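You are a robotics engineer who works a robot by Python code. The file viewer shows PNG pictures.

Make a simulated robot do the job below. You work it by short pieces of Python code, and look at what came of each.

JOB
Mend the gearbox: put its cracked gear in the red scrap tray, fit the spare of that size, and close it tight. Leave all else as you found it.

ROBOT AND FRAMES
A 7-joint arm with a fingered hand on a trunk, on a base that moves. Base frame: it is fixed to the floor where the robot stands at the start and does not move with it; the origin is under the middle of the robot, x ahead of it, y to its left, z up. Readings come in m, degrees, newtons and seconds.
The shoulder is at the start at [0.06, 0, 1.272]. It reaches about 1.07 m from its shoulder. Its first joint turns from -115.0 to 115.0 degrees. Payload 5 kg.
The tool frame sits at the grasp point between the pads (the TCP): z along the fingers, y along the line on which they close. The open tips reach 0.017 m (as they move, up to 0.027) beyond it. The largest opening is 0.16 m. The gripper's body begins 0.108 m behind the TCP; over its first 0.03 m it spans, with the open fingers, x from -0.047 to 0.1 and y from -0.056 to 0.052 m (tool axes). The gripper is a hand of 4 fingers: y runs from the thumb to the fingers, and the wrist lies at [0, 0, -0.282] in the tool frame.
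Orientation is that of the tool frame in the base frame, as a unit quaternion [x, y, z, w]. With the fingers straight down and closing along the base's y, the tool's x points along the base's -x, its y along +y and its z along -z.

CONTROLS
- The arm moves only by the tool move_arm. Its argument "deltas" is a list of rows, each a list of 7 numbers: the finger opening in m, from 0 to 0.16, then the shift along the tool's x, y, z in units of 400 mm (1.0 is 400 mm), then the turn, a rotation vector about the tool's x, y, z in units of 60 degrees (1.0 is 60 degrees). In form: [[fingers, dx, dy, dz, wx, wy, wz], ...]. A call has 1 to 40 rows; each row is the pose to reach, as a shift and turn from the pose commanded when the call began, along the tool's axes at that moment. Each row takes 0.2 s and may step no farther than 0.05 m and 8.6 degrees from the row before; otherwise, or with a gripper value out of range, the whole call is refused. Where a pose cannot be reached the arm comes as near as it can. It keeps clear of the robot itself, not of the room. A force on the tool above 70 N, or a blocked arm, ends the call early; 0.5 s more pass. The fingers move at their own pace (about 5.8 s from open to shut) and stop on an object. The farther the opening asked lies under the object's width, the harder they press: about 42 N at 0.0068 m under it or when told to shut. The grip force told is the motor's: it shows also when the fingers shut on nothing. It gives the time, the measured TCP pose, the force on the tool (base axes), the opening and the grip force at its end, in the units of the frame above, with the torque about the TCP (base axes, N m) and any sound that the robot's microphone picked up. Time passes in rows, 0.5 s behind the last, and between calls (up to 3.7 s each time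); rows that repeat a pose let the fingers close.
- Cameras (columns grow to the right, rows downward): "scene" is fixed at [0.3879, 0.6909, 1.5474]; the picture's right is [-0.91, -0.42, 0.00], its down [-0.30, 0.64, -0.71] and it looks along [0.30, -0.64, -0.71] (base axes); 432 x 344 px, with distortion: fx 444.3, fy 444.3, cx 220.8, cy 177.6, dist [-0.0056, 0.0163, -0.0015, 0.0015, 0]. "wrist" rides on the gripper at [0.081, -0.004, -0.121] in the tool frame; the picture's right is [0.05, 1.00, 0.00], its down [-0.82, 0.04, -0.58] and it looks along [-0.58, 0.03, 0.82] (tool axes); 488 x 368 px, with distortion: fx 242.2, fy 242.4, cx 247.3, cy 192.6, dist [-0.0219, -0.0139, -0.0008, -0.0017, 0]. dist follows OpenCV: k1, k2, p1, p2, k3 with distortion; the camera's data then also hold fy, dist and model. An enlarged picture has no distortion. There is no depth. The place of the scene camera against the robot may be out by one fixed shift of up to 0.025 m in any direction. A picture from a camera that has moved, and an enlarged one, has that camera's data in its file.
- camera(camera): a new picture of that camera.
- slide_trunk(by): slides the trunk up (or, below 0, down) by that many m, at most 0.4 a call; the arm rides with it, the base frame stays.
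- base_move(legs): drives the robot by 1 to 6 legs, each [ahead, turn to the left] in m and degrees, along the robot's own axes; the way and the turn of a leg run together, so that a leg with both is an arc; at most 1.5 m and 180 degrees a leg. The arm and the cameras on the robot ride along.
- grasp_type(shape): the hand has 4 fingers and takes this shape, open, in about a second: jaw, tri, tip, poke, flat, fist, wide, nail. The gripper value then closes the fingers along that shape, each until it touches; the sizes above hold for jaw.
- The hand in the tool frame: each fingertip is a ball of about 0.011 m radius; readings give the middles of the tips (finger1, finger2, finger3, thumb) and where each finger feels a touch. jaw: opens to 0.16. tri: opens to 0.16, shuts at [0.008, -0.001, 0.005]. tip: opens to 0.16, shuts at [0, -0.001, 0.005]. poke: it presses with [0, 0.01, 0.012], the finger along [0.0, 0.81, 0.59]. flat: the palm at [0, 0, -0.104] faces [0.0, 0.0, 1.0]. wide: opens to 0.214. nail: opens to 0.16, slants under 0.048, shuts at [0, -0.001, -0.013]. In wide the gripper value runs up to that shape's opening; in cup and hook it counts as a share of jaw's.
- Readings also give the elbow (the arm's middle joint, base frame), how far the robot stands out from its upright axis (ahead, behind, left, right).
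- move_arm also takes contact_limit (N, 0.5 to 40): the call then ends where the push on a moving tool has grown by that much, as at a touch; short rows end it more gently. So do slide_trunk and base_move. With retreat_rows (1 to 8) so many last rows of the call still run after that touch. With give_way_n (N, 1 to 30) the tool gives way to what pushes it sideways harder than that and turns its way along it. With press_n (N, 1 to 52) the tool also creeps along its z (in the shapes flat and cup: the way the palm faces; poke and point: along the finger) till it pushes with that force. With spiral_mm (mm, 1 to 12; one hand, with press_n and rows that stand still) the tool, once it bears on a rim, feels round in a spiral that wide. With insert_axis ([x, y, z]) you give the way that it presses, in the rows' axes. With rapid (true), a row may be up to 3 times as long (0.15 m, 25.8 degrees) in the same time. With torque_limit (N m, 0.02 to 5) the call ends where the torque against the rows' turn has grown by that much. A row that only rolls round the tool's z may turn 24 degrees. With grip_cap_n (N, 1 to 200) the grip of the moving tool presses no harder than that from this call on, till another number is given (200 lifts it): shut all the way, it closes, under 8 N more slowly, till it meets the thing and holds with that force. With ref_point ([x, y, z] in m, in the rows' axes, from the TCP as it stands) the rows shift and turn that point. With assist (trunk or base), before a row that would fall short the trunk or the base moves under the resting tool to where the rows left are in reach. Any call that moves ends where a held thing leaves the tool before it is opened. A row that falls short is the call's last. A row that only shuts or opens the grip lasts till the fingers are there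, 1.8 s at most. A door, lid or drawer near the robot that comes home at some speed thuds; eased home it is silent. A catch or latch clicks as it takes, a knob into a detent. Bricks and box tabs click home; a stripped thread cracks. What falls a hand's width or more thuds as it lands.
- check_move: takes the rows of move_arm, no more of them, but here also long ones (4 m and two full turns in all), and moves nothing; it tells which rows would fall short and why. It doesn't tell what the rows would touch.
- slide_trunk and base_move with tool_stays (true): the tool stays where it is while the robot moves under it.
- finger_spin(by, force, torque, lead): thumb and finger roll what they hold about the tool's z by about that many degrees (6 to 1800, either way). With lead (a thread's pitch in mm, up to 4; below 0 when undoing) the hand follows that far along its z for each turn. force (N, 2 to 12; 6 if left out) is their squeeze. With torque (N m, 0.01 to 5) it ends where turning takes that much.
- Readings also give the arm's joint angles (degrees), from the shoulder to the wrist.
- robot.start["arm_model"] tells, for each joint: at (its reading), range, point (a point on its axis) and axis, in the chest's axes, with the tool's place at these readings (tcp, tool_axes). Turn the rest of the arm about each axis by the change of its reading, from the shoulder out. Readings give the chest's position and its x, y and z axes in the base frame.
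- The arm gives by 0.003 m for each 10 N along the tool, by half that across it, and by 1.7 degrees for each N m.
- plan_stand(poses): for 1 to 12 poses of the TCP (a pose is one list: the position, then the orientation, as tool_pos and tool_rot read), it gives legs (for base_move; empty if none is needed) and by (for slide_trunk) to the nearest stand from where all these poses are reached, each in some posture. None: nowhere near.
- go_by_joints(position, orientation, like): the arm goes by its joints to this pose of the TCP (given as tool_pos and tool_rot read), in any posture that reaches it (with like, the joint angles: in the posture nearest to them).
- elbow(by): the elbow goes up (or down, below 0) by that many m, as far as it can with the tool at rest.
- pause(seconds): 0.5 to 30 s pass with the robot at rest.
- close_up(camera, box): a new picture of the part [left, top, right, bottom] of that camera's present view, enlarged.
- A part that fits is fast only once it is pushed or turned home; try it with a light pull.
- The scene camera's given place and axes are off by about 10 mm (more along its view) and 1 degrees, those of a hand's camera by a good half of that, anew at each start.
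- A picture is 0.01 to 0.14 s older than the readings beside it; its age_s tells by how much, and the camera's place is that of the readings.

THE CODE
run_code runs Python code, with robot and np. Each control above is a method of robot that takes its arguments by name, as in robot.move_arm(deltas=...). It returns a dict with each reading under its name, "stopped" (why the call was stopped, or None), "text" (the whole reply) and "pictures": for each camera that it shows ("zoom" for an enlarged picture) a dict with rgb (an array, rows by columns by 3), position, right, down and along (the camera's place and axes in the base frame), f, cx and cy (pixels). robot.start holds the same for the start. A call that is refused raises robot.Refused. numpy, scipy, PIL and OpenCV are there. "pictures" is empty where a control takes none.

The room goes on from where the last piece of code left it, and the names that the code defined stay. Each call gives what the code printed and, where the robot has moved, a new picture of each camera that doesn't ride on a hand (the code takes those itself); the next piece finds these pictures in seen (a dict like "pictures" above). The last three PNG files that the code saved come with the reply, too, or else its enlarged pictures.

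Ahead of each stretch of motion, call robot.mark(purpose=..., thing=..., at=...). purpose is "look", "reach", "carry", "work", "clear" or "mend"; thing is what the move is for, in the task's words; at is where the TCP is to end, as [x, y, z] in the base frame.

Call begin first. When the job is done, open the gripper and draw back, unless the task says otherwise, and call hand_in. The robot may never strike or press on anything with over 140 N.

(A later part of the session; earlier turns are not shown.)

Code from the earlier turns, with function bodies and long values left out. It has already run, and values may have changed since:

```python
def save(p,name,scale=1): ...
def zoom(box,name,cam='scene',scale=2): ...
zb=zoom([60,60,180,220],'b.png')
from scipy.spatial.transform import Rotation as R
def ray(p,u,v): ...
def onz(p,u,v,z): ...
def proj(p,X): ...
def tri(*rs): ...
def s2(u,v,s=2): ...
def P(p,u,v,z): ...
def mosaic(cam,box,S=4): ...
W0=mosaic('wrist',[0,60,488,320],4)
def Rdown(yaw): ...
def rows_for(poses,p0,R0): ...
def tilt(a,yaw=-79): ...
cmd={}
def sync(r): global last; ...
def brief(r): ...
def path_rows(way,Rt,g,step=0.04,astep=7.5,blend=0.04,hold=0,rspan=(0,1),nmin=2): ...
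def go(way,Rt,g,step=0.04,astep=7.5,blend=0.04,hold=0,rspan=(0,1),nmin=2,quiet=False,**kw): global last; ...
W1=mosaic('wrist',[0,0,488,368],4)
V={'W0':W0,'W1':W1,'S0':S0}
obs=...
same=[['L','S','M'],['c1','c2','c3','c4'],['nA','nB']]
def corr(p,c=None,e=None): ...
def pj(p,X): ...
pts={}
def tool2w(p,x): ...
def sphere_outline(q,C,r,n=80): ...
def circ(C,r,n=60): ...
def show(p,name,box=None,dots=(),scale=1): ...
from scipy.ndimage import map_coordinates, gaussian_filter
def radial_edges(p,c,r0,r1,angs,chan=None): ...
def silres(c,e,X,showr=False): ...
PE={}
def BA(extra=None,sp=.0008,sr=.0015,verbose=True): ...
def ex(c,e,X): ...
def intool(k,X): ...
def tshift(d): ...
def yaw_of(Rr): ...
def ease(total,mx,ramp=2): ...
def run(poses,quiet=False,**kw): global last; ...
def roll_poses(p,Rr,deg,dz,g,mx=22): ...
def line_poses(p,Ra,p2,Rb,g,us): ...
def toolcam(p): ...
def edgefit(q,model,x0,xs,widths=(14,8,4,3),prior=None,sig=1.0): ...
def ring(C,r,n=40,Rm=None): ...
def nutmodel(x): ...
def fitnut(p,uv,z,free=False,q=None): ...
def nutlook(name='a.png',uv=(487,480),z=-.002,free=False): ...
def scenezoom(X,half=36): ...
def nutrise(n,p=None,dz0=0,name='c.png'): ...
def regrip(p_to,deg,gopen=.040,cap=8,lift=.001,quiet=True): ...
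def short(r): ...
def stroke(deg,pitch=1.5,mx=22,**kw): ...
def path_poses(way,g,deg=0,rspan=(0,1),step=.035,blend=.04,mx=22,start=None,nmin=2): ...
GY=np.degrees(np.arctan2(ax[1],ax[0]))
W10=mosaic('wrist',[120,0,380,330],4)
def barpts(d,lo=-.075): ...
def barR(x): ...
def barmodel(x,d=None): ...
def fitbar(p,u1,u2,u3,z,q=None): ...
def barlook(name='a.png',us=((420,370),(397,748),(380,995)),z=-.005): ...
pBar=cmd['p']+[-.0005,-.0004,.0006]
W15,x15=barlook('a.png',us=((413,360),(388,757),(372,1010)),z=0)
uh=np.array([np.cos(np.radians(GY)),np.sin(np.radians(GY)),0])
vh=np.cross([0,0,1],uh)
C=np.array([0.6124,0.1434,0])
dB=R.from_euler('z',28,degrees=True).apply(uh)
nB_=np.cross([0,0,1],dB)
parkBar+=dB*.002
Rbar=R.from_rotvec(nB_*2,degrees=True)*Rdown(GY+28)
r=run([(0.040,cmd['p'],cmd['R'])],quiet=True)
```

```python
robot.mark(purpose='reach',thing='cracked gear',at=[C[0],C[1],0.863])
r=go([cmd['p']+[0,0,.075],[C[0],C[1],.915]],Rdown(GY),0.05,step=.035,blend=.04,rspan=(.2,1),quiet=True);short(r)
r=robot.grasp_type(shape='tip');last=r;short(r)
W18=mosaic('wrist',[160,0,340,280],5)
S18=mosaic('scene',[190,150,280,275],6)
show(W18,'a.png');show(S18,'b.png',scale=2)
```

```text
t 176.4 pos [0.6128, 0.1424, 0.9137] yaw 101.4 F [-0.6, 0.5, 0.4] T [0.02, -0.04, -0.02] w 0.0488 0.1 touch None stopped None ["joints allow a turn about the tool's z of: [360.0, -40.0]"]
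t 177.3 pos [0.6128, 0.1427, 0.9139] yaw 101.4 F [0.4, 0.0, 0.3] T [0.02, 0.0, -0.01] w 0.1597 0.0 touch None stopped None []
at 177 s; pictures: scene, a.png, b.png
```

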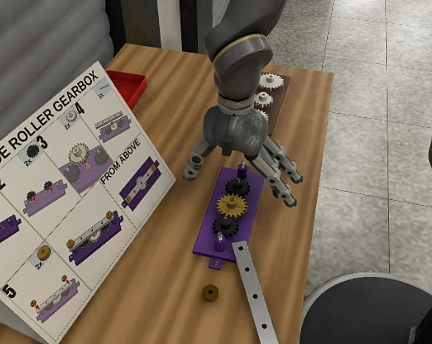

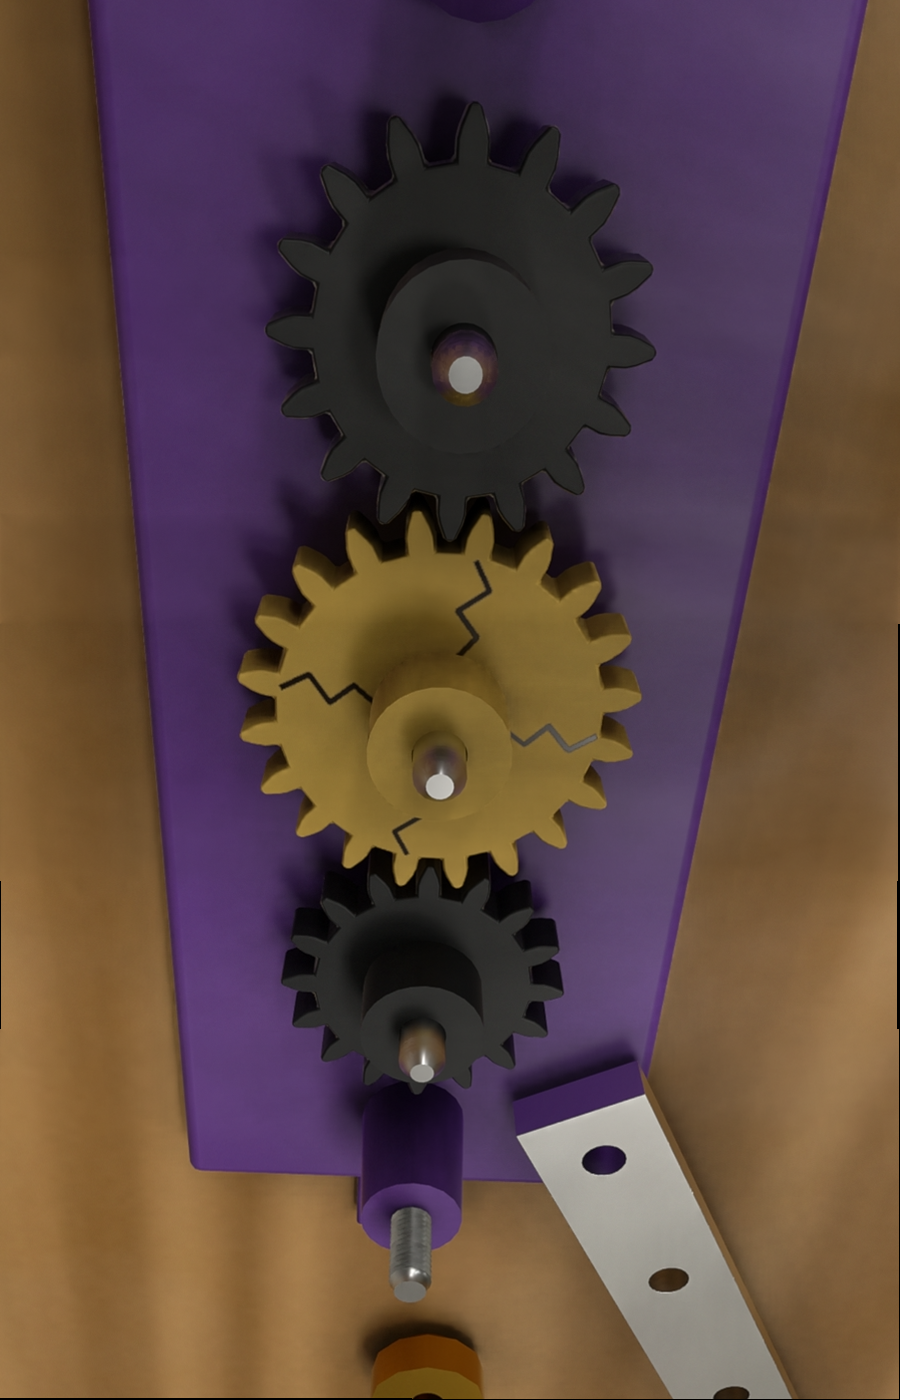

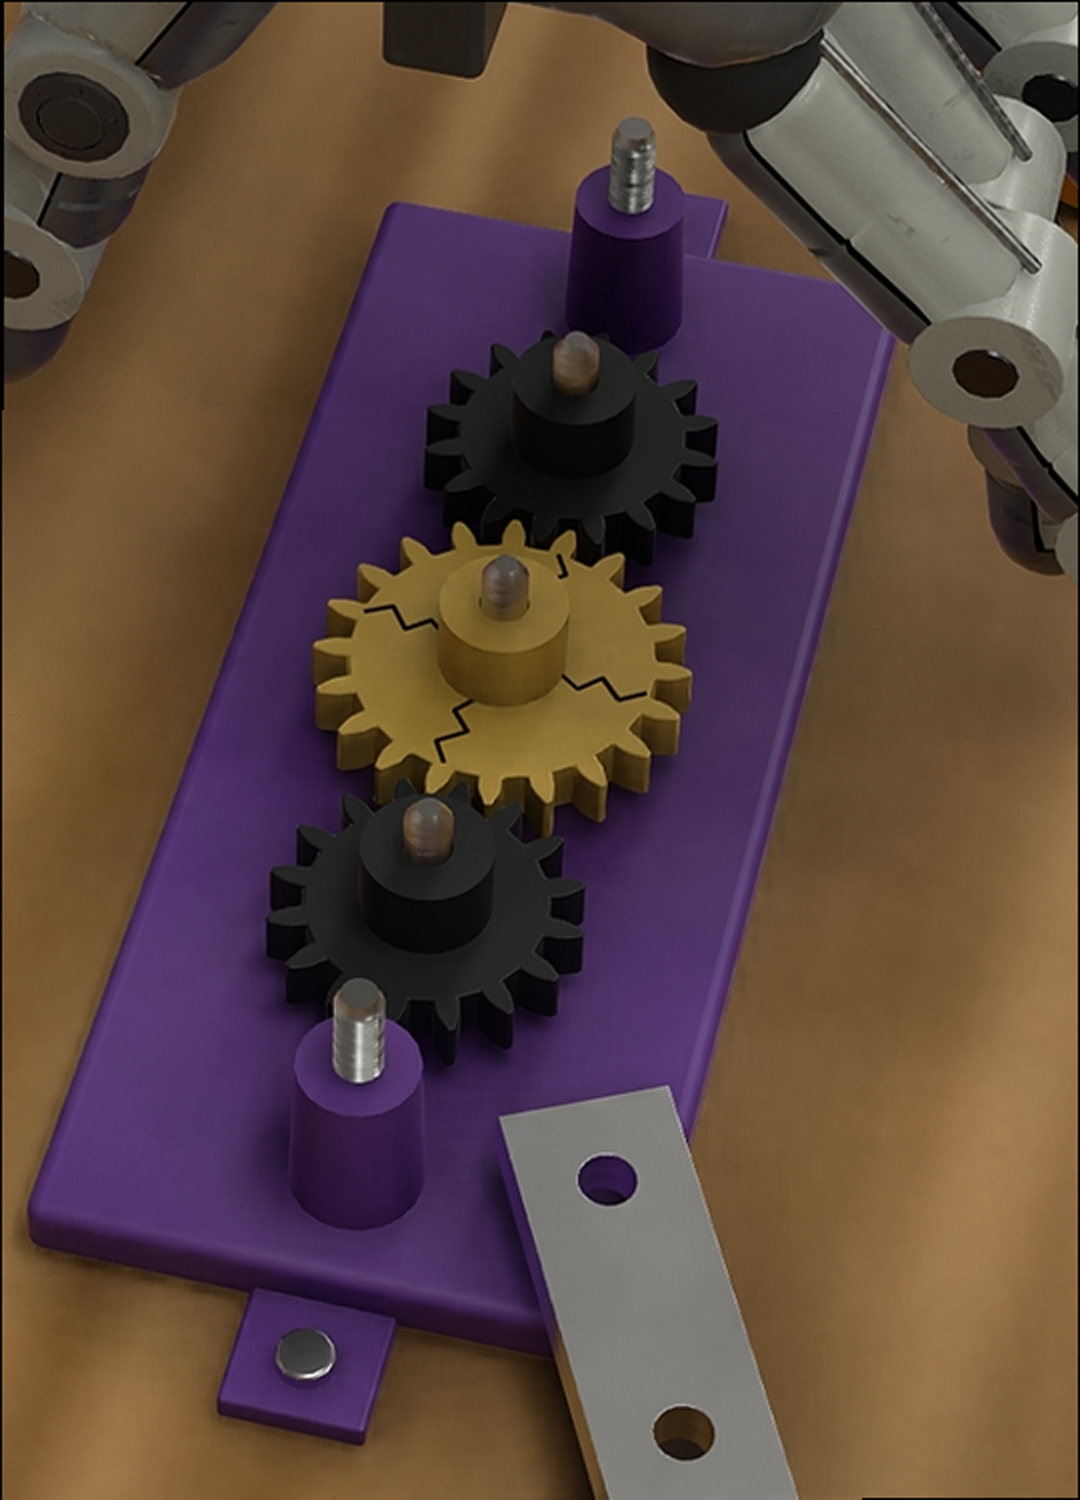

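```python
V['W18']=W18;V['S18']=S18;V['W10']=W10
obs['W18']={'p1':(465.5,375),'p2':(440,787),'p3':(422,1073),'stB':(409.5,1291),'bh':(604,1160),'bc1':(517.5,1136),'bc2':(644,1095)}
obs['S18']={k:s2(*v) for k,v in {'p1':(576,340),'p2':(505,564),'p3':(429,808),'stB':(359,991),'stA':(634,128),'bh':(607.5,1179),'bc1':(499,1117),'bc2':(669,1086)}.items()}
obs['W10']={'p1':(523,280.5),'p2':(504.5,611),'p3':(492,842),'stB':(484.5,1017)}
same+= [['p1','p2','p3'],['stA','stB']]
BA(ex)
def gearpts(N,w=(.0021,.0021,.0018,.0006),skip=None):
    rp=.0015*N;rr=np.array([rp-.0032,rp-.0015,rp,rp+.0028]);P_=[];T=[]
    for k in range(N):
        Rk=R.from_euler('z',2*np.pi*k/N);a=[];b=[]
        for sg in (-1,1):
            v=np.stack([rr,sg*np.array(w),0*rr],1)
            for i,s in ((0,.6),(1,.5),(2,.3),(2,.7)):
                a.append(v[i]+(v[i+1]-v[i])*s);d=v[i+1]-v[i];b.append(d/np.linalg.norm(d))
        a.append([rp+.003,0,0]);b.append([0,1,0])
        P_.append(Rk.apply(a));T.append(Rk.apply(b))
    return np.vstack(P_),np.vstack(T)
GP={N:gearpts(N) for N in (16,17,19,20,21,24)}
HH=.014;HR=.011
def gearR(x): return R.from_rotvec([x[4],x[5],0])*R.from_rotvec([0,0,x[3]]) if len(x)>4 else R.from_rotvec([0,0,x[3]])
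def gearmodel(x,N=20,hh=None,hr=None,hole=False):
    P_,T=GP[N];a,b=ring([0,0,HH if hh is None else hh],HR if hr is None else hr,48)
    if hole:
        a2,b2=ring([0,0,HH if hh is None else hh],.0042,32);a=np.vstack([a,a2]);b=np.vstack([b,b2])
    Rm=gearR(x);return x[:3]+Rm.apply(np.vstack([P_,a])),Rm.apply(np.vstack([T,b]))
def fitgear(q,X0,N=20,free=False,hole=False,widths=(8,5,3,3)):
    best=None
    for a in np.arange(6)/6*2*np.pi/N:
        x,c=edgefit(q,lambda y:gearmodel(y,N,hole=hole),np.r_[X0,a],[.001]*3+[.03],widths=widths)
        uv=pj(q,gearmodel(x,N,hole=hole)[0]);g=gaussian_filter(np.sqrt(q['rgb'].astype(float)).mean(2),1);gm=np.hypot(*np.gradient(g))
        sc_=-np.mean(np.minimum(map_coordinates(gm,[uv[:,1],uv[:,0]],order=1),.6))
        if best is None or sc_<best[2]: best=(x,c,sc_)
    x,c,sc_=best
    if free: x,c=edgefit(q,lambda y:gearmodel(y,N,hole=hole),np.r_[x,0,0],[.001]*3+[.03]*3,widths=widths)
    return x,c,sc_
q=corr(W18,e=PE['W18']);ds=[]
for k,N in (('p1',16),('p2',20),('p3',16)):
    x,c,s_=fitgear(q,np.r_[pts[k][:2],.8445],N);print(k,x[:3],(np.degrees(x[3])-GY)%(360/N),c,s_);ds.append(pj(q,gearmodel(x,N)[0]))
    if N==20:
        y,c=edgefit(q,lambda y:gearmodel(y[:4],20,y[4],y[5]),np.r_[x,HH,HR],[.001]*3+[.03]+[.001]*2,widths=(8,5,3));print(y,c)
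show(W18,'a.png',dots=ds,box=[200,80,700,1120],scale=1.4)
```

```text
W0 {'L': 0.3, 'S': 0.4, 'M': 0.2, 'c1': 0.3, 'c2': 0.3, 'c3': 0.8, 'c4': 0.9, 't2': 0.2} [-0.04  0.21  0.64 -0.1  -1.09  0.81]
W1 {'L': 0.2, 'S': 0.6, 'M': 0.6, 'c1': 0.6, 'c2': 0.6, 'c3': 0.7, 'c4': 0.2, 't2': 0.2, 'nA': 0.4, 'sA': 0.4, 'bA1': 0.0} [ 0.32 -0.34 -0.59  0.61  0.24  0.08]
S0 {'L': 0.1, 'S': 0.4, 'M': 0.4, 'c1': 0.3, 'c2': 0.3, 'c3': 1.0, 'c4': 0.6, 'nA': 0.5, 'nB': 0.0, 'h1': 0.3, 'h2': 0.0, 'h3': 0.0} 
W2 {'nA': 0.5, 'M': 0.5, 'S': 0.5, 'c3': 0.7, 'c4': 0.5, 'h1': 0.3} [ 0.26 -0.03 -0.58  0.25 -0.19 -1.21]
W3 {'nA': 0.1, 'h1': 0.2} [-1.28  0.29 -0.1  -0.04  0.15  0.46]
W4 {'h1': 0.1, 'sA': 0.2, 'bA1': 0.0} [ 0.15 -0.33  0.45 -0.06  0.17 -0.28]
W5 {'sA': 0.1} [-0.51 -0.31  0.21 -0.09  0.11 -0.06]
W18 {'p1': 0.1, 'p2': 0.3, 'p3': 0.1, 'stB': 0.6, 'bh': 0.2, 'bc1': 0.3, 'bc2': 0.3} [-0.51 -0.48  0.1   0.15 -0.17  0.3 ]
S18 {'p1': 0.1, 'p2': 0.0, 'p3': 0.5, 'stB': 0.0, 'stA': 0.0, 'bh': 0.4, 'bc1': 0.5, 'bc2': 0.4} 
W10 {'p1': 0.2, 'p2': 0.4, 'p3': 0.5, 'stB': 0.7} [ 0.1   0.44 -0.25 -0.11  0.08 -0.61]
wrist [-0.6 -2.2  5.4 -0.5  2.9 -2.7] +- [0.4 0.5 0.8 2.  1.9 1.8]
scene [  7.5  17.5   6.7  -5.2  -1.8 -11.6] +- [2.4 1.9 3.9 2.1 2.6 2.2]
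L [ 0.7105 -0.3248  0.8543] +- [0.8 0.9 0.9]
M [ 0.6838 -0.1566  0.8544] +- [0.5 0.6 0.9]
S [ 0.6965 -0.2358  0.8543] +- [0.7 0.7 0.9]
bA1 [0.6216 0.028  0.8715] +- [0.4 0.4 1.1]
bc1 [0.5734 0.2298 0.8448] +- [0.5 0.7 1. ]
bc2 [0.5519 0.2126 0.8448] +- [0.6 0.6 1. ]
bh [0.5534 0.2326 0.8439] +- [0.6 0.7 1. ]
c1 [ 0.67   -0.3866  0.8297] +- [1. 1. 1.]
c2 [ 0.7683 -0.3715  0.8296] +- [1. 1. 1.]
c3 [ 0.7259 -0.1043  0.8298] +- [0.5 0.6 1. ]
c4 [ 0.6281 -0.1201  0.8296] +- [0.5 0.6 0.9]
h1 [0.6233 0.0906 0.8714] +- [0.3 0.4 0.8]
h2 [0.6125 0.1436 0.8714] +- [0.5 0.7 0.8]
h3 [0.6017 0.1967 0.8714] +- [0.5 0.7 0.8]
nA [0.6326 0.0454 0.8862] +- [0.3 0.4 0.8]
nB [0.5926 0.2415 0.8862] +- [0.6 0.8 0.8]
p1 [0.6235 0.0905 0.8703] +- [0.4 0.5 0.9]
p2 [0.6127 0.1438 0.8704] +- [0.4 0.5 0.9]
p3 [0.6018 0.197  0.8703] +- [0.5 0.6 0.8]
sA [0.6387 0.0144 0.8301] +- [0.4 0.4 1.2]
stA [0.6325 0.046  0.8796] +- [0.4 0.7 0.9]
stB [0.5927 0.2413 0.8796] +- [0.5 0.7 0.8]
t2 [ 1.2135 -0.3459  0.8189] +- [2.3 1.7 1.9]
p1 [0.6236 0.0906 0.8454] 0.09828923198733719 0.475605934311747 -0.3493095055663064
p2 [0.6125 0.1446 0.8441] 9.009776063012993 0.32827214354302775 -0.496675262004251
[0.6124 0.1447 0.8438 0.0453 0.0145 0.0112] 0.2529695739425156
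p3 [0.6012 0.1996 0.8424] 22.44238908990424 0.49796909048147714 -0.4713604271285406
at 177 s; pictures: a.png
```

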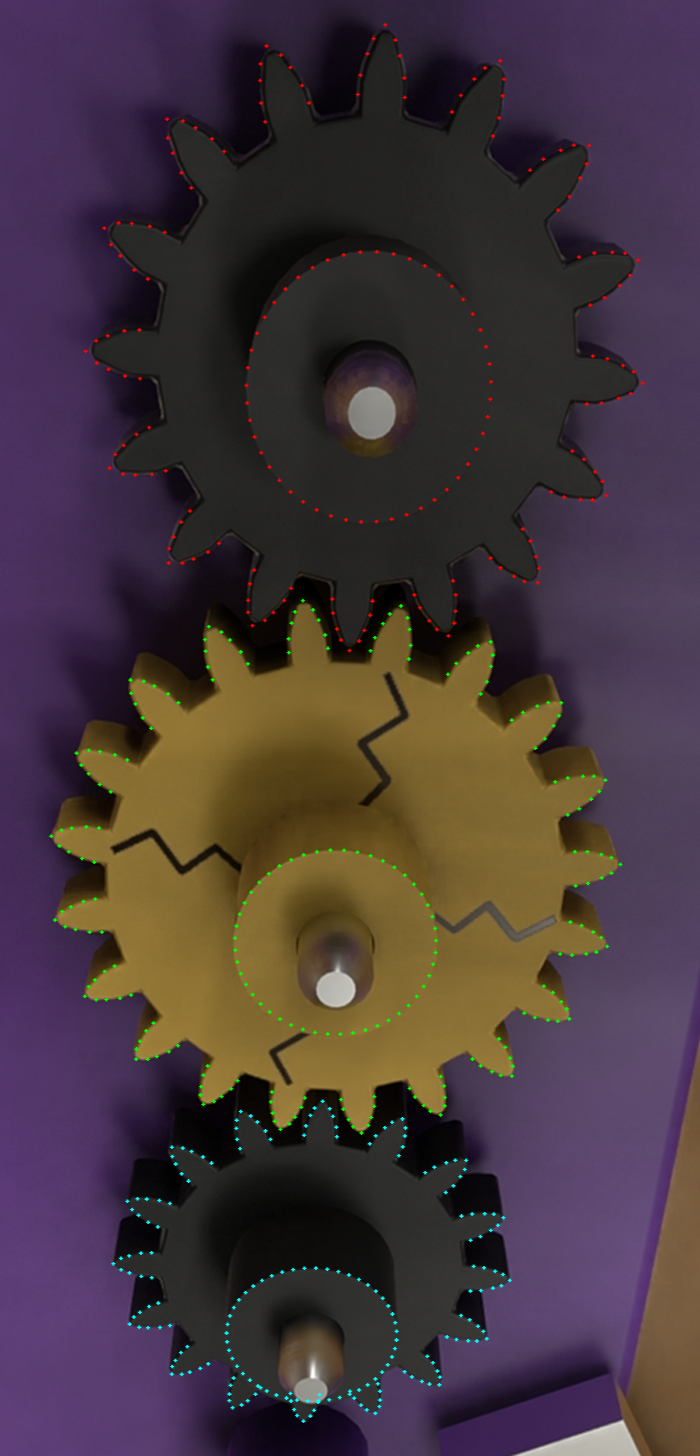

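```python
HH=.0143
pG=np.array([0.6127,0.1440,0.868])
r=go([pG],Rdown(GY),0.031,step=.01,nmin=17,hold=3,quiet=True);short(r)
def gearlook(name='a.png',z=-.02,free=False,hole=False,xy=(0,0),box=[150,70,340,270]):
    p=mosaic('wrist',box,5);q=toolcam(p)
    x,c,s_=fitgear(q,[xy[0],xy[1],z],20,free,hole,widths=(16,10,6,4,3))
    print('gear face rel',x[:3]*1000,'tool',R.from_quat(p['tq']).inv().apply(x[:3])*1000,'abs',x[:3]+p['tp'],'phase',(np.degrees(x[3])-GY)%18,'tilt',np.degrees(x[4:]),c,s_)
    show(p,name,dots=[pj(q,gearmodel(x,20,hole=hole)[0])]);return p,x
W19,x19=gearlook(z=-.0225)
```

```text
t 181.5 pos [0.6123, 0.1456, 0.868] yaw 101.4 F [-0.01, -0.24, -0.12] T [0.04, 0.03, -0.02] w 0.0305 0.0 touch None stopped None ["joints allow a turn about the tool's z of: [360.0, -50.0]"]
gear face rel [  0.5287  -1.3612 -22.7225] tool [ 1.4742 -0.2768 22.7199] abs [0.6128 0.1442 0.8453] phase 8.93302488504689 tilt [] 0.38350308792305043 -0.3435210046935483
at 182 s; pictures: scene, a.png
```

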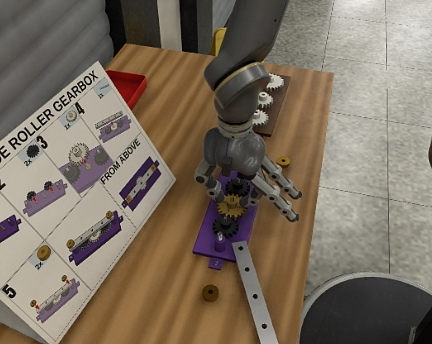

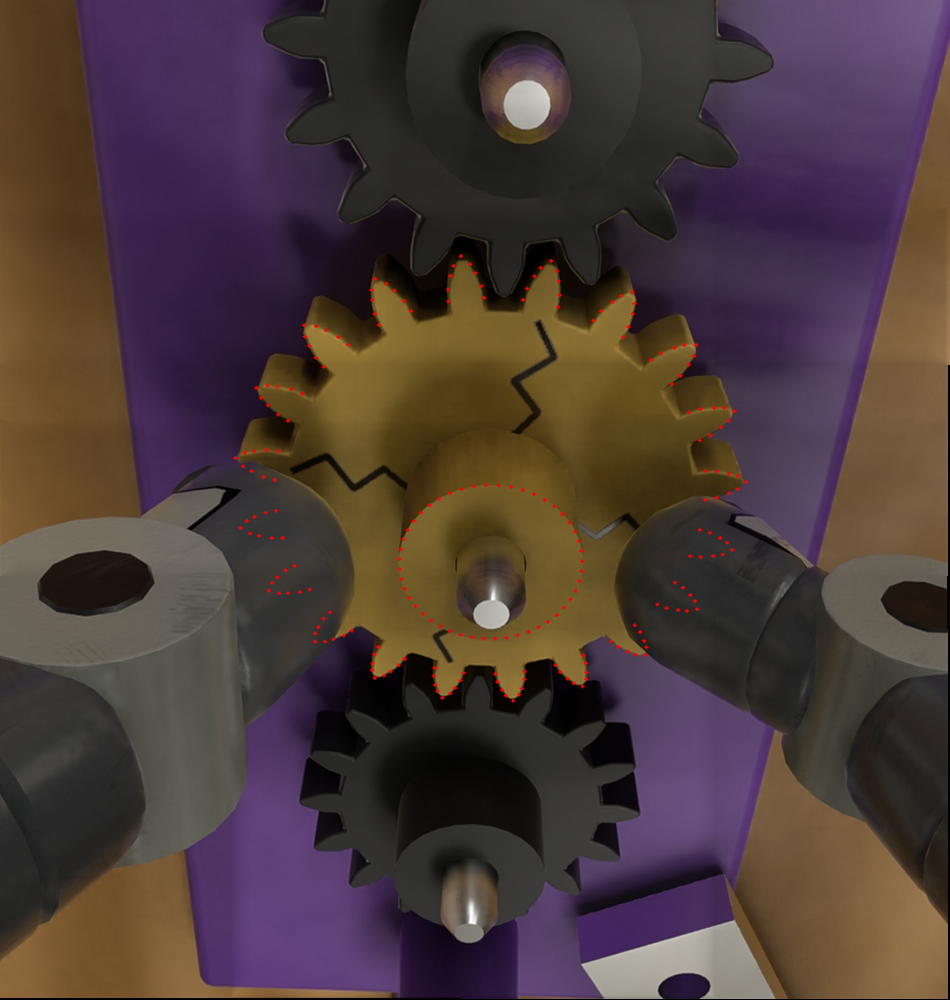

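```python
p0_=cmd['p'].copy();pG=p0_+[.0002,-.0008,0]
ps=[(0.031,pG-[0,0,d],cmd['R']) for d in (.002,.0035,.0045,.0055,.0065,.0075)]
r=run(ps,contact_limit=2,quiet=True);short(r)
cmd['p']=np.r_[pG[:2],r['tool_pos'][2]];cmd['R']=Rdown(GY)
r=run([(0.0,cmd['p'],cmd['R'])]*3,grip_cap_n=12,quiet=True);short(r);print(r['fingertips'])
W20,x20=gearlook(z=-.018,free=True)
```

```text
t 182.8 pos [0.6126, 0.1441, 0.8636] yaw 101.4 F [0.6, -0.3, 1.6] T [-0.03, 0.02, 0.0] w 0.0308 0.1 touch [None, [0.0023, 0.024, 0.0191], None, None] stopped stopped in row 4: the force on the tool changed by as much as was asked; the commanded pose now lies on the row's line, as far along as the tool got ["joints allow a turn about the tool's z of: [360.0, -50.0]"]
t 184.5 pos [0.6125, 0.1424, 0.8643] yaw 101.4 F [-0.77, -0.34, 1.12] T [-0.04, 0.05, -0.04] w 0.0192 11.9 touch [None, [-0.0012, 0.0106, 0.0061], None, [0.0011, -0.0135, 0.0051]] stopped None ["joints allow a turn about the tool's z of: [360.0, -50.0]"]
[[0.0297, 0.1093, -0.0031], [0.0002, 0.0184, 0.0064], [-0.0303, 0.1087, -0.0022], [0.0006, -0.0222, 0.003]]
gear face rel [  1.0543   1.9395 -16.5995] tool [-1.6661 -1.4392 16.6003] abs [0.6136 0.1443 0.8477] phase 7.380844389294495 tilt [-0.2694  0.5724] 0.4014840958665401 -0.33974071599526784
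at 184 s; pictures: scene, a.png
```

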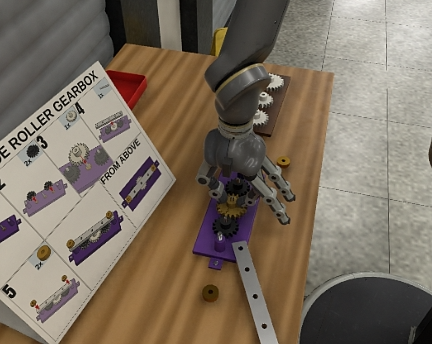

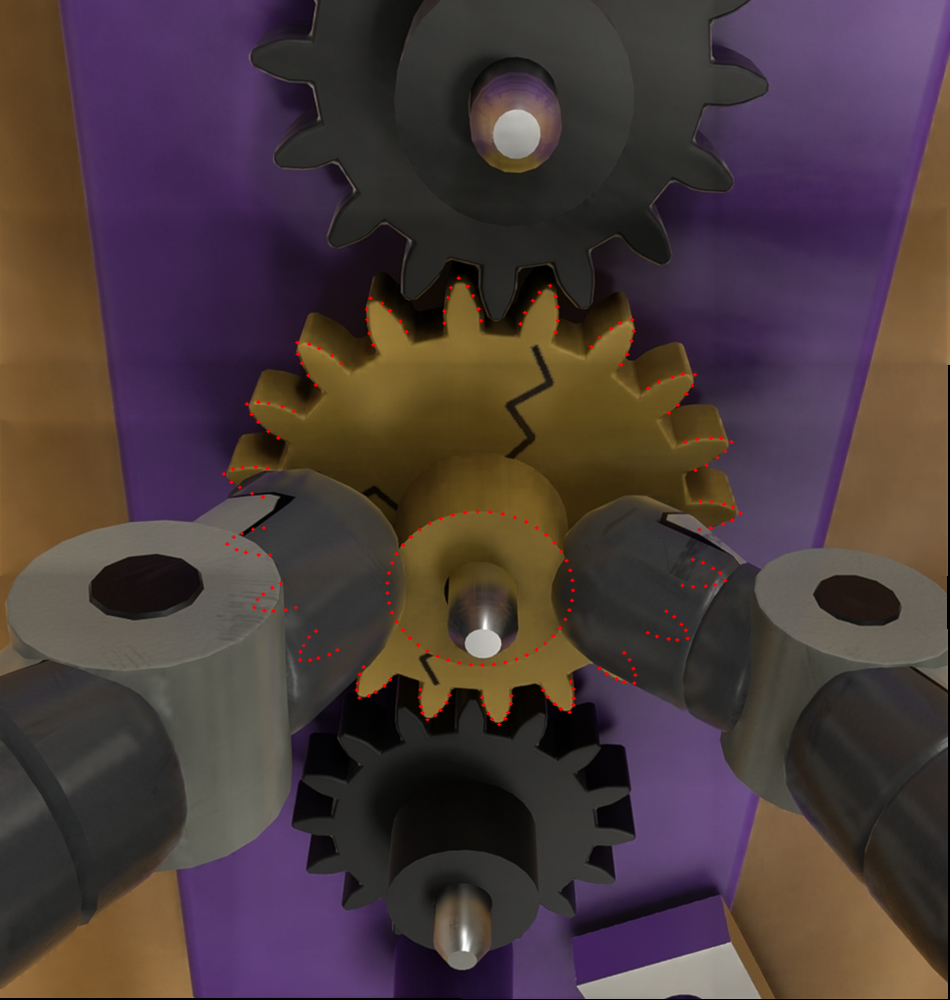

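```python
robot.mark(purpose='carry',thing='cracked gear, off its shaft',at=(cmd['p']+[0,0,.048]).tolist())
r=go([cmd['p']+[-.0003,0,.048]],None,0.0,step=.005,contact_limit=8,hold=2,quiet=True);short(r)
W21,x21=gearlook(z=-.018,free=True,xy=(.001,.001),hole=True)
V['zb']=dict(zb,cam='scene')
qs=corr(V['zb']);q0=corr(W0,e=PE['W0']);q1=corr(W1,e=PE['W1'])
print('far-left rim',tri(ray(q0,1254,993),ray(qs,*s2(380,45))))
print('near-left rim',tri(ray(q0,1253,903),ray(qs,*s2(540,67)),ray(q1,1478,1127)))
for z in (.855,.86): print([onz(q0,u,v,z) for u,v in ((1253,903),(1254,993),(1473,977))],onz(q1,1720,910,z))
```

```text
t 187.4 pos [0.6124, 0.1429, 0.9117] yaw 101.4 F [-0.51, 0.37, -0.38] T [-0.01, -0.02, -0.02] w 0.0175 11.7 touch [None, [-0.0003, 0.0088, 0.0068], None, [0.0002, -0.0119, 0.0058]] stopped None ["joints allow a turn about the tool's z of: [360.0, -40.0]"]
gear face rel [  1.1752   2.5422 -18.0408] tool [-2.2305 -1.6792 18.0422] abs [0.6136 0.1454 0.8937] phase 15.97387170078487 tilt [ 3.6225 -5.7489] 0.316622604888898 -0.1428686163116333
far-left rim (array([ 1.1267, -0.1464,  0.8573]), [0.0004720739252656925, 0.0004720739252657711])
near-left rim (array([ 1.0196, -0.1696,  0.8562]), [0.00020925194353199058, 0.0017119874780121866, 0.001831754714644025])
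[array([ 1.0215, -0.1692,  0.855 ]), array([ 1.1299, -0.1451,  0.855 ]), array([1.1006, 0.0058, 0.855 ])] [ 0.9863 -0.0198  0.855 ]
[array([ 1.0141, -0.1719,  0.86  ]), array([ 1.1211, -0.1482,  0.86  ]), array([1.0922, 0.0008, 0.86  ])] [ 0.9794 -0.0186  0.86  ]
at 187 s; pictures: scene, a.png
```

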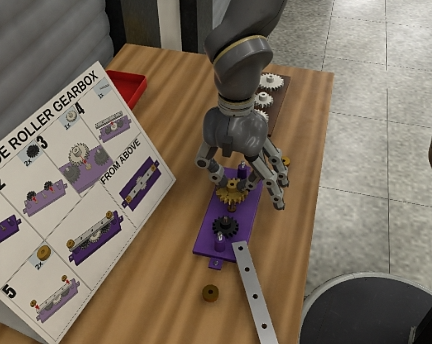

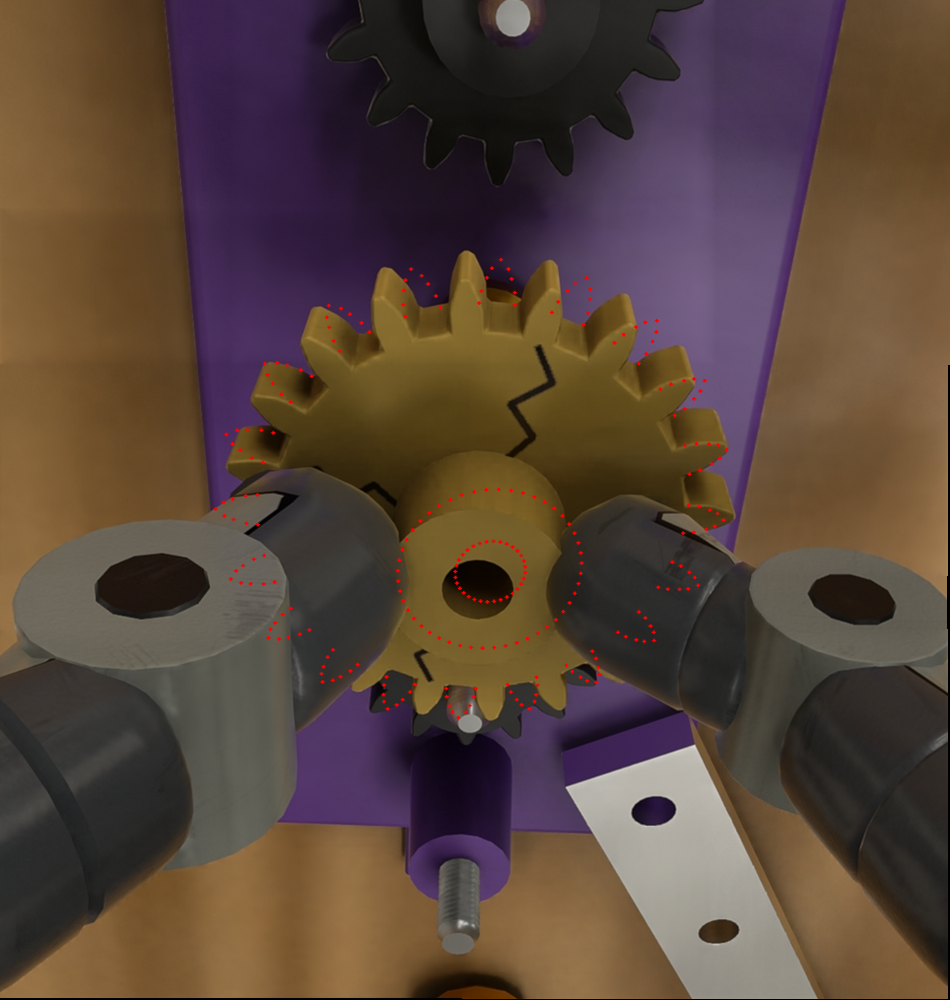

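```python
Rt=R.from_rotvec(-uh*18,degrees=True)*Rdown(11.5)
pT=np.array([1.040,-0.088,0.861])
print(Rt.apply([0,0,1]))
way=[[0.625,0.10,0.95],[0.68,-0.075,0.95],[1.03,-0.088,0.945],pT+[0,0,.045]]
rows,_,_=path_rows(way,Rt,0.0,step=.04,blend=.06,rspan=(.05,.9))
t=robot.check_move(deltas=rows+rows_for([(0,pT-[0,0,.004],Rt)],cmd['p'],cmd['R']))['text'];print(len(rows),t)
if t.startswith('every'):
    r=go(way,Rt,0.0,step=.04,blend=.06,rspan=(.05,.9),hold=1)
    W22=mosaic('wrist',[0,0,488,368],2)
    q=corr(W22)
    show(W22,'a.png',dots=[pj(q,np.array([[1.02,-.17,.856],[1.128,-.146,.856],[1.1,.005,.856],[.987,-.02,.856]])),pj(q,circ([1.047,-.0866,.825],.033))],scale=1.5)
```

```text
[ 0.3027  0.0621 -0.9511]
18 every row is in reach
fingertips at the last pose, as now bent (base frame): [[0.994, 0.0, 0.843], [1.038, -0.071, 0.852], [1.05, 0.012, 0.863], [1.045, -0.109, 0.853]]
19 rows; aim [ 1.04  -0.088  0.906]
time_s: 191.5
tool_pos: [1.0397, -0.0882, 0.9052]
tool_rot: [-0.099, 0.983, 0.015, 0.154]
force: [0.5, -0.8, 0.2]
ft_torque: [0.0, 0.01, -0.09]
grip_width: 0.0175
finger_force: 12.5
shape: tip
fingertips: [[0.0299, 0.095, 0.0042], [0.0001, 0.017, 0.0059], [-0.0304, 0.0959, 0.0039], [0.0001, -0.0217, 0.0048]]
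touch: [-, [-0.0013, 0.0086, 0.0062], -, [0.0006, -0.0121, 0.0052]]
joint angles: [15.8, 79.5, 23.7, 38.5, -36.1, 55.9, -118.7]
joints allow a turn about the tool's z of: [320.0, -60.0]
yaw,tilts [ 12.0552 -17.4447   3.6047] stopped: None
--
at 192 s; pictures: scene, a.png
```

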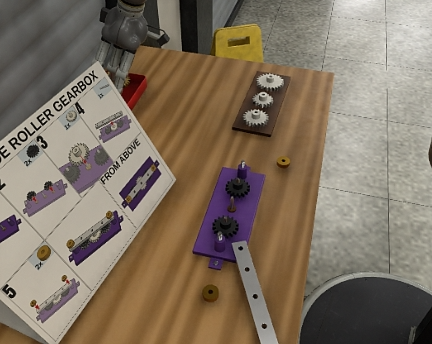

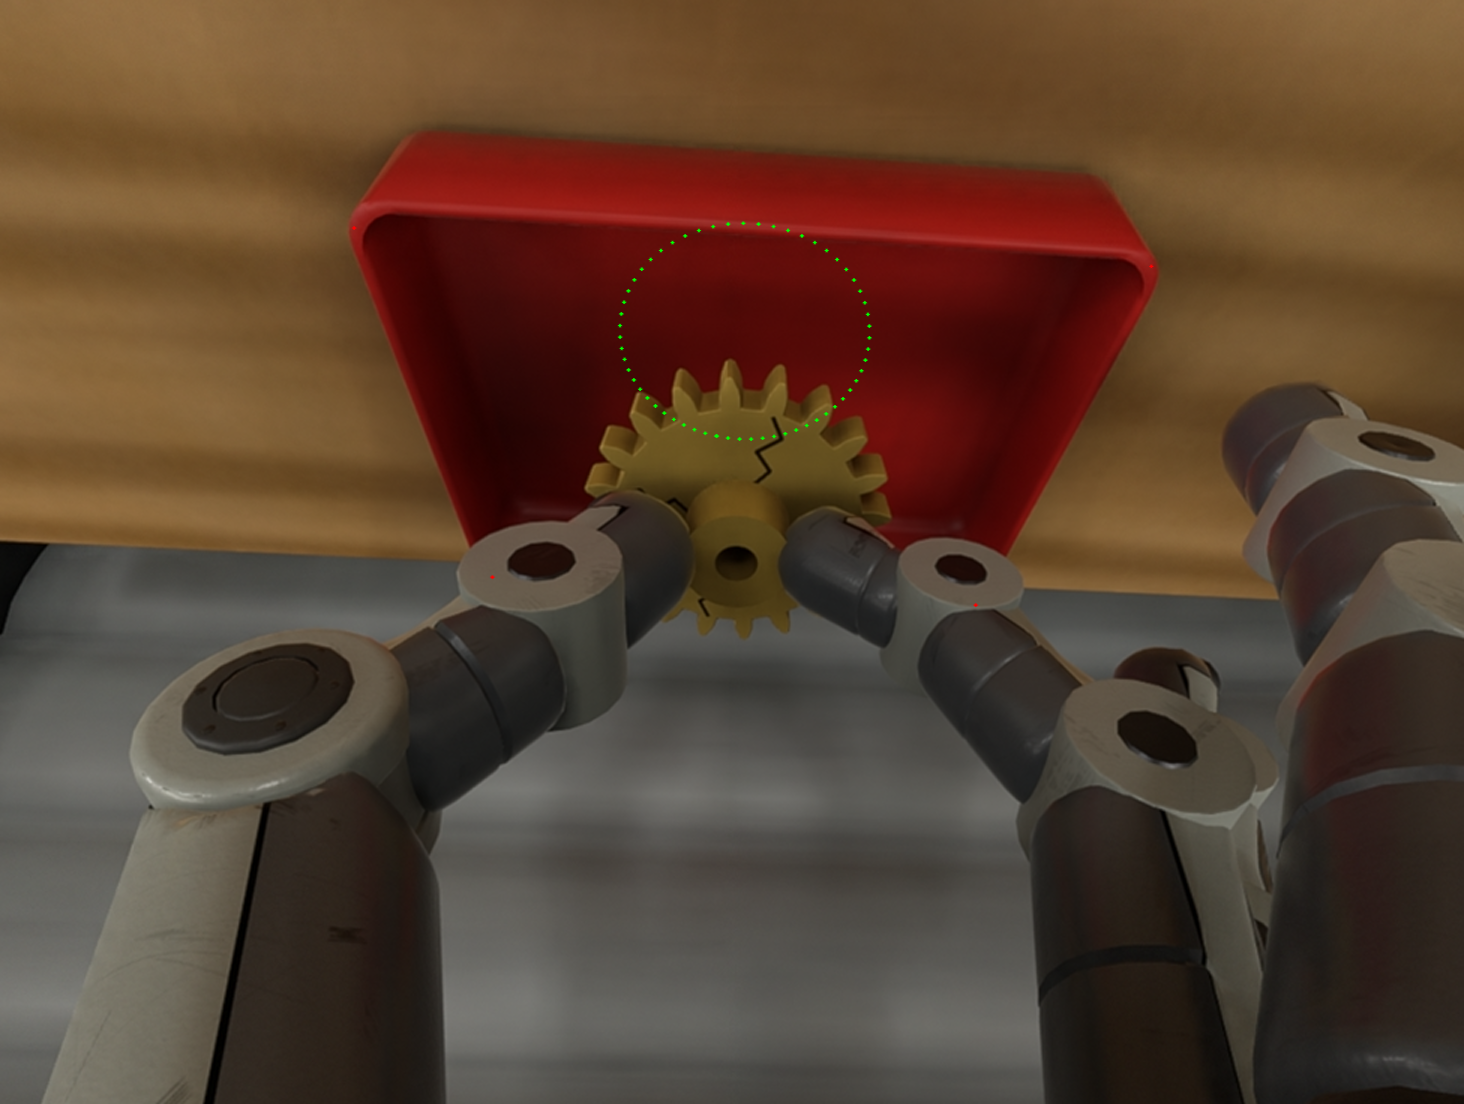

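```python
pT2=pT+uh*.011-vh*.003
robot.mark(purpose='carry',thing='cracked gear, into the red scrap tray',at=pT2.tolist())
r=go([pT2+[0,0,.025],pT2-[0,0,.004]],None,0.0,step=.005,blend=.015,contact_limit=2.5,quiet=True);short(r)
if r['tool_pos'][2]<.866:
    robot.mark(purpose='clear',thing='cracked gear',at=r['tool_pos'])
    r=run([(0.036,cmd['p'],cmd['R'])],quiet=True);short(r)
show(mosaic('wrist',[0,0,488,368],2),'a.png')
```

```text
t 194.9 pos [1.0406, -0.0763, 0.8589] yaw 12.2 F [0.0, 0.7, 0.2] T [-0.03, 0.04, -0.04] w 0.0175 12.4 touch [None, [0.0, 0.0107, 0.0063], None, [0.0019, -0.0142, 0.0057]] stopped stopped in row 13: the force on the tool changed by as much as was asked; the commanded pose now lies on the row's line, as far along as the tool got ["joints allow a turn about the tool's z of: [310.0, -60.0]"]
t 196.4 pos [1.0407, -0.0764, 0.8586] yaw 12.2 F [0.23, -0.02, 0.06] T [0.02, 0.01, -0.01] w 0.0355 0.0 touch None stopped None ["joints allow a turn about the tool's z of: [310.0, -60.0]"]
at 196 s; pictures: scene, a.png
```

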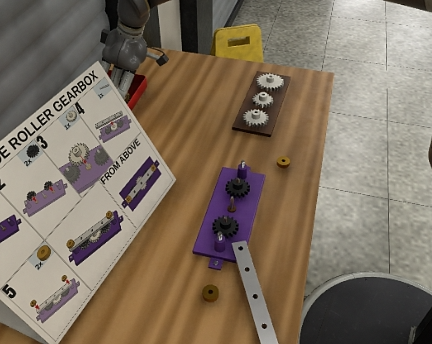

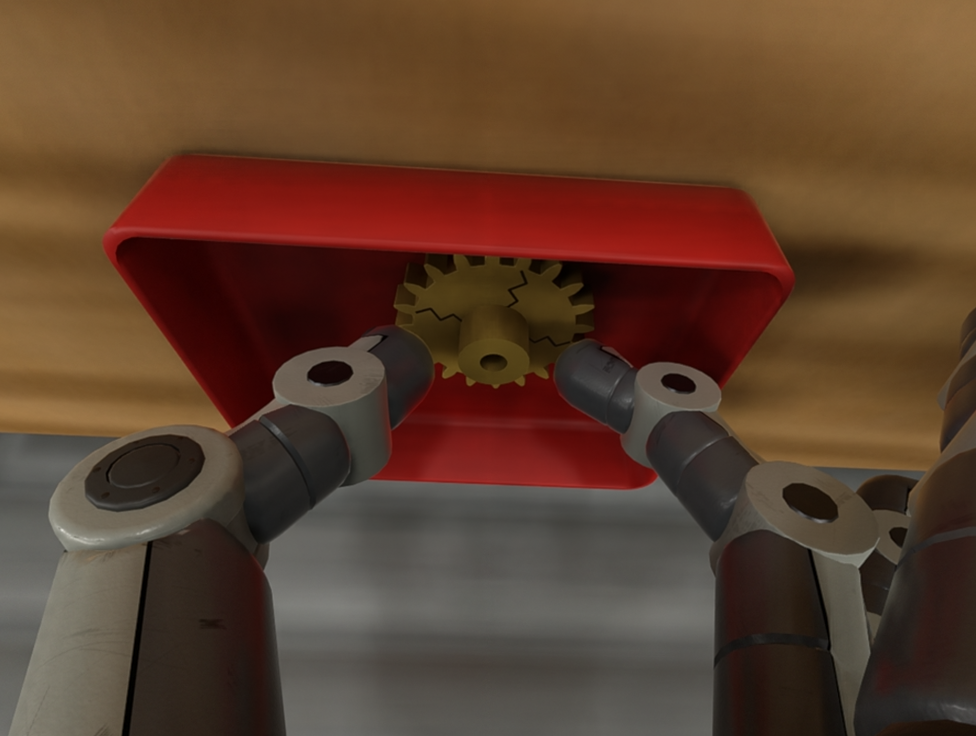

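```python
S23=mosaic('scene',[190,60,300,275],6);q=corr(S23);ds=[]
ph={}
for k in ('p1','p3'):
    x,c,s_=fitgear(q,np.r_[pts[k][:2],.845],16,widths=(3,2,2));ph[k]=(np.degrees(x[3])-GY+11.25)%22.5-11.25;print(k,x[:3],ph[k],c,s_);ds.append(pj(q,gearmodel(x,16)[0][::2]))
q1=corr(W1,e=PE['W1'])
for N in (19,20,21):
    x,c,s_=fitgear(q1,pts['M']-[0,0,HH],N,hole=True,widths=(3,2,2));print(N,x[:3],(np.degrees(x[3])-GY)%(360/N),c,s_)
x,c,s_=fitgear(q,pts['M']-[0,0,HH],20,hole=True,widths=(3,2,2));print(x[:3],(np.degrees(x[3])-GY)%18,c,s_);ds.append(pj(q,gearmodel(x,20)[0][::2]))
show(S23,'a.png',dots=ds,box=[100,280,500,1100],scale=2)
```

```text
p1 [0.6271 0.0814 0.8361] -0.1907510148164846 0.28106756448001147 -0.528097763254554
p3 [0.6065 0.187  0.8327] 0.849559934440407 0.2770360274866008 -0.5211909979815382
19 [ 0.683  -0.1547  0.8432] 5.982641496558102 0.7966846564423643 -0.4109601827676793
20 [ 0.6844 -0.158   0.8381] 15.486441684536786 0.1315176834725526 -0.5419657394928057
21 [ 0.6849 -0.1591  0.8365] 6.716073717200764 0.5053789779025221 -0.37775397815720946
[ 0.6872 -0.1657  0.8327] 15.249487011923833 0.17940396066103514 -0.5663126611891713
at 196 s; pictures: a.png
```

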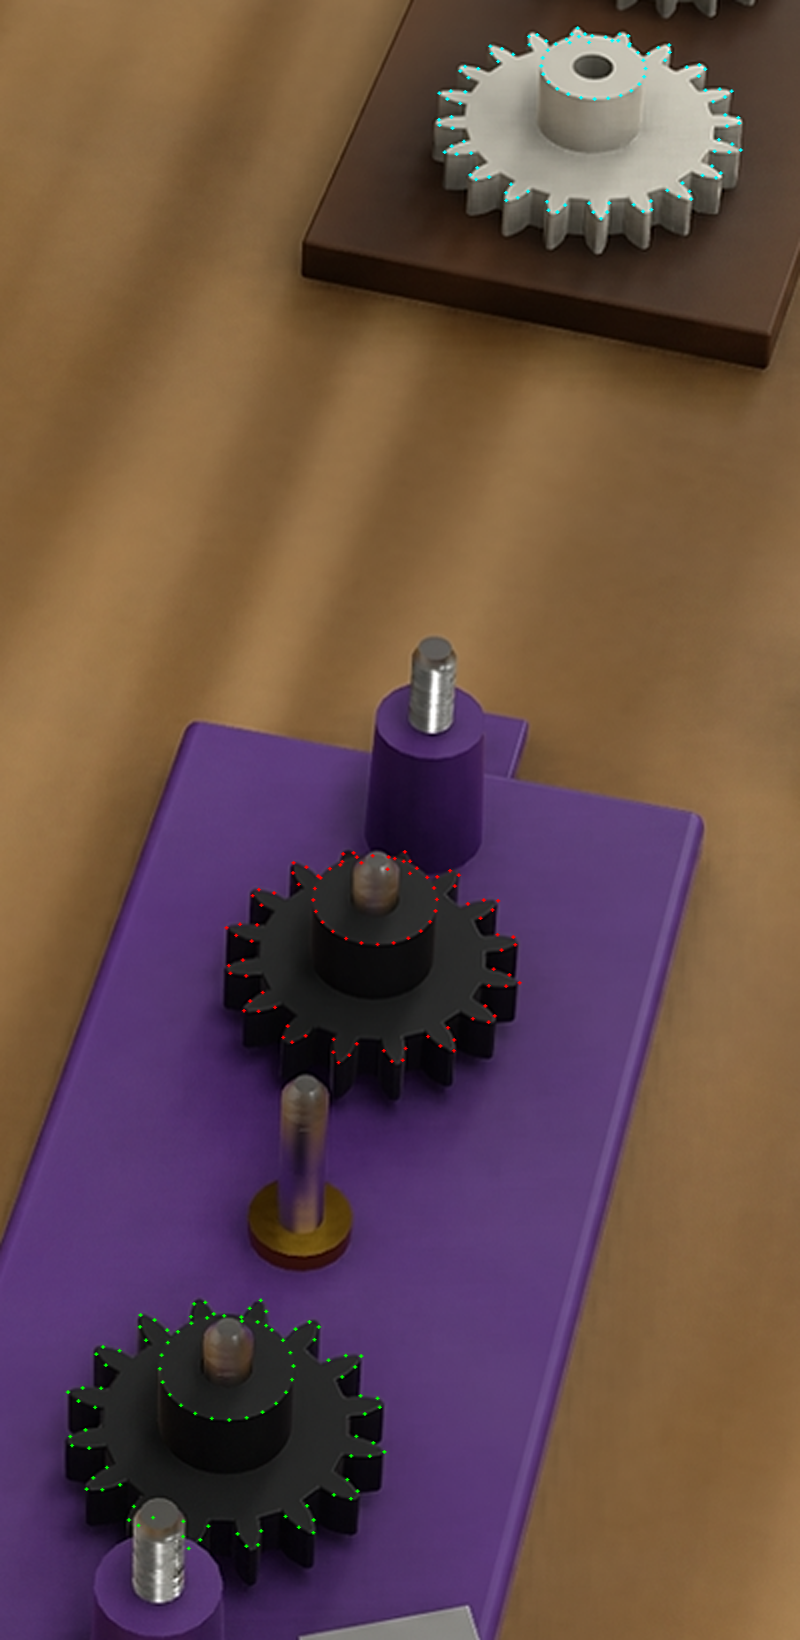

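```python
pM=np.array([0.6838,-0.1566,0.864])
robot.mark(purpose='reach',thing='spare gear with 20 teeth',at=[pM[0],pM[1],0.858])
r=go([cmd['p']+[-.012,-.003,.075],[pM[0],pM[1],.925],pM],Rdown(72.3),0.032,step=.04,blend=.045,rspan=(.12,.9),hold=2,quiet=True);short(r)
def gearlook(name='a.png',z=-.02,free=False,hole=True,uv=None,ph=None,box=[150,70,340,270],p=None):
    p=mosaic('wrist',box,5) if p is None else p
    q=toolcam(p)
    if uv is None:
        g=gaussian_filter(p['rgb'].astype(float).mean(2),10)[520:640,440:540];i=np.unravel_index(g.argmin(),g.shape);uv=(440+i[1],520+i[0]+6)
    X0=onz(q,*uv,z+HH)-[0,0,HH]
    if ph is None: x,c,s_=fitgear(q,X0,20,free,hole,widths=(12,8,6,4,3))
    else:
        x,c=edgefit(q,lambda y:gearmodel(y,20,hole=hole),np.r_[X0,np.radians(GY+ph)],[.001]*3+[.03],widths=(12,8,6,4,3))
        if free: x,c=edgefit(q,lambda y:gearmodel(y,20,hole=hole),np.r_[x,0,0],[.001]*3+[.03]*3,widths=(8,6,4,3))
    print('gear face rel',x[:3]*1000,'tool',R.from_quat(p['tq']).inv().apply(x[:3])*1000,'abs',x[:3]+p['tp'],'phase',(np.degrees(x[3])-GY)%18,'tilt',np.degrees(x[4:]),c)
    show(p,name,dots=[pj(q,gearmodel(x,20,hole=hole)[0])]);return p,x
W24,x24=gearlook(z=-.024,ph=15.4,free=True)
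```

```text
t 199.7 pos [0.6828, -0.1572, 0.861] yaw 72.2 F [-0.05, -0.05, -0.62] T [0.03, 0.03, 0.01] w 0.0336 0.1 touch None stopped None ["joints allow a turn about the tool's z of: [360.0, -30.0]"]
gear face rel [  0.8272   1.4318 -20.618 ] tool [-1.501  -0.3674 20.6264] abs [ 0.6836 -0.1558  0.8404] phase 15.442309775864047 tilt [-0.2456  0.1275] 0.24566189499333665
at 200 s; pictures: scene, a.png
```

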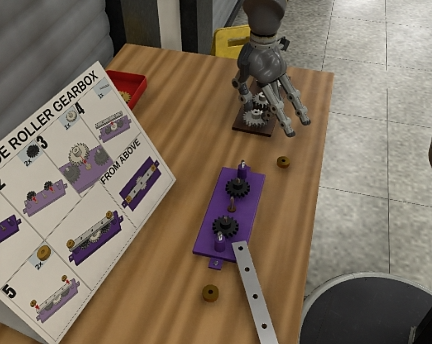

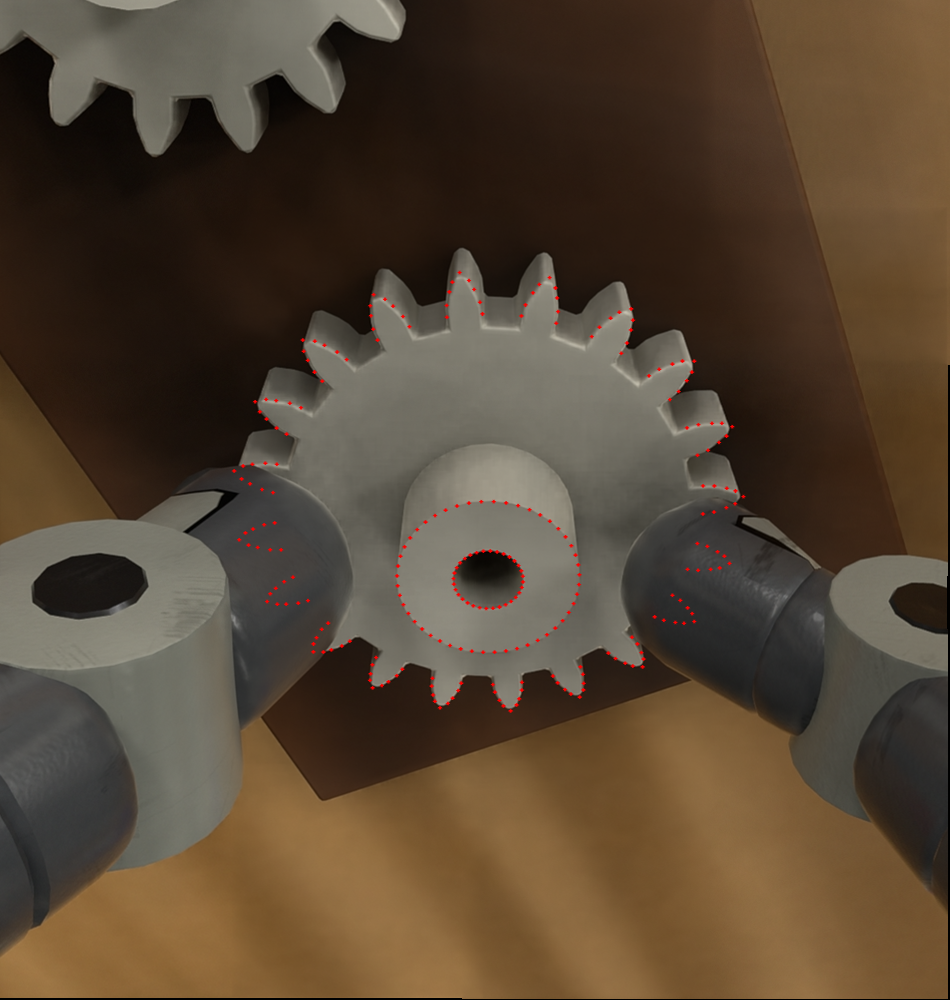

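```python
pG2=tshift([-.0011,0.0003,0]);RM=cmd['R']
ps=[(0.032,pG2-[0,0,d],RM) for d in (.001,.002,.003,.004,.005,.006,.007)]
r=run(ps,contact_limit=2,quiet=True);short(r)
cmd['p']=np.r_[pG2[:2],r['tool_pos'][2]];cmd['R']=RM
W25,x25=gearlook(z=-.018,ph=15.4,free=False)
```

```text
t 201.4 pos [0.6849, -0.1551, 0.8583] yaw 72.2 F [-0.1, 0.7, 1.1] T [0.0, 0.05, -0.01] w 0.0339 0.2 touch [None, [0.0044, 0.0247, 0.0178], None, None] stopped stopped in row 6: the force on the tool changed by as much as was asked; the commanded pose now lies on the row's line, as far along as the tool got ["joints allow a turn about the tool's z of: [360.0, -30.0]"]
gear face rel [ -1.8166  -0.1774 -17.3849] tool [ 0.8219  1.6599 17.3821] abs [ 0.6831 -0.1553  0.8409] phase 15.346036090039817 tilt [] 0.26773149583541744
at 201 s; pictures: scene, a.png
```

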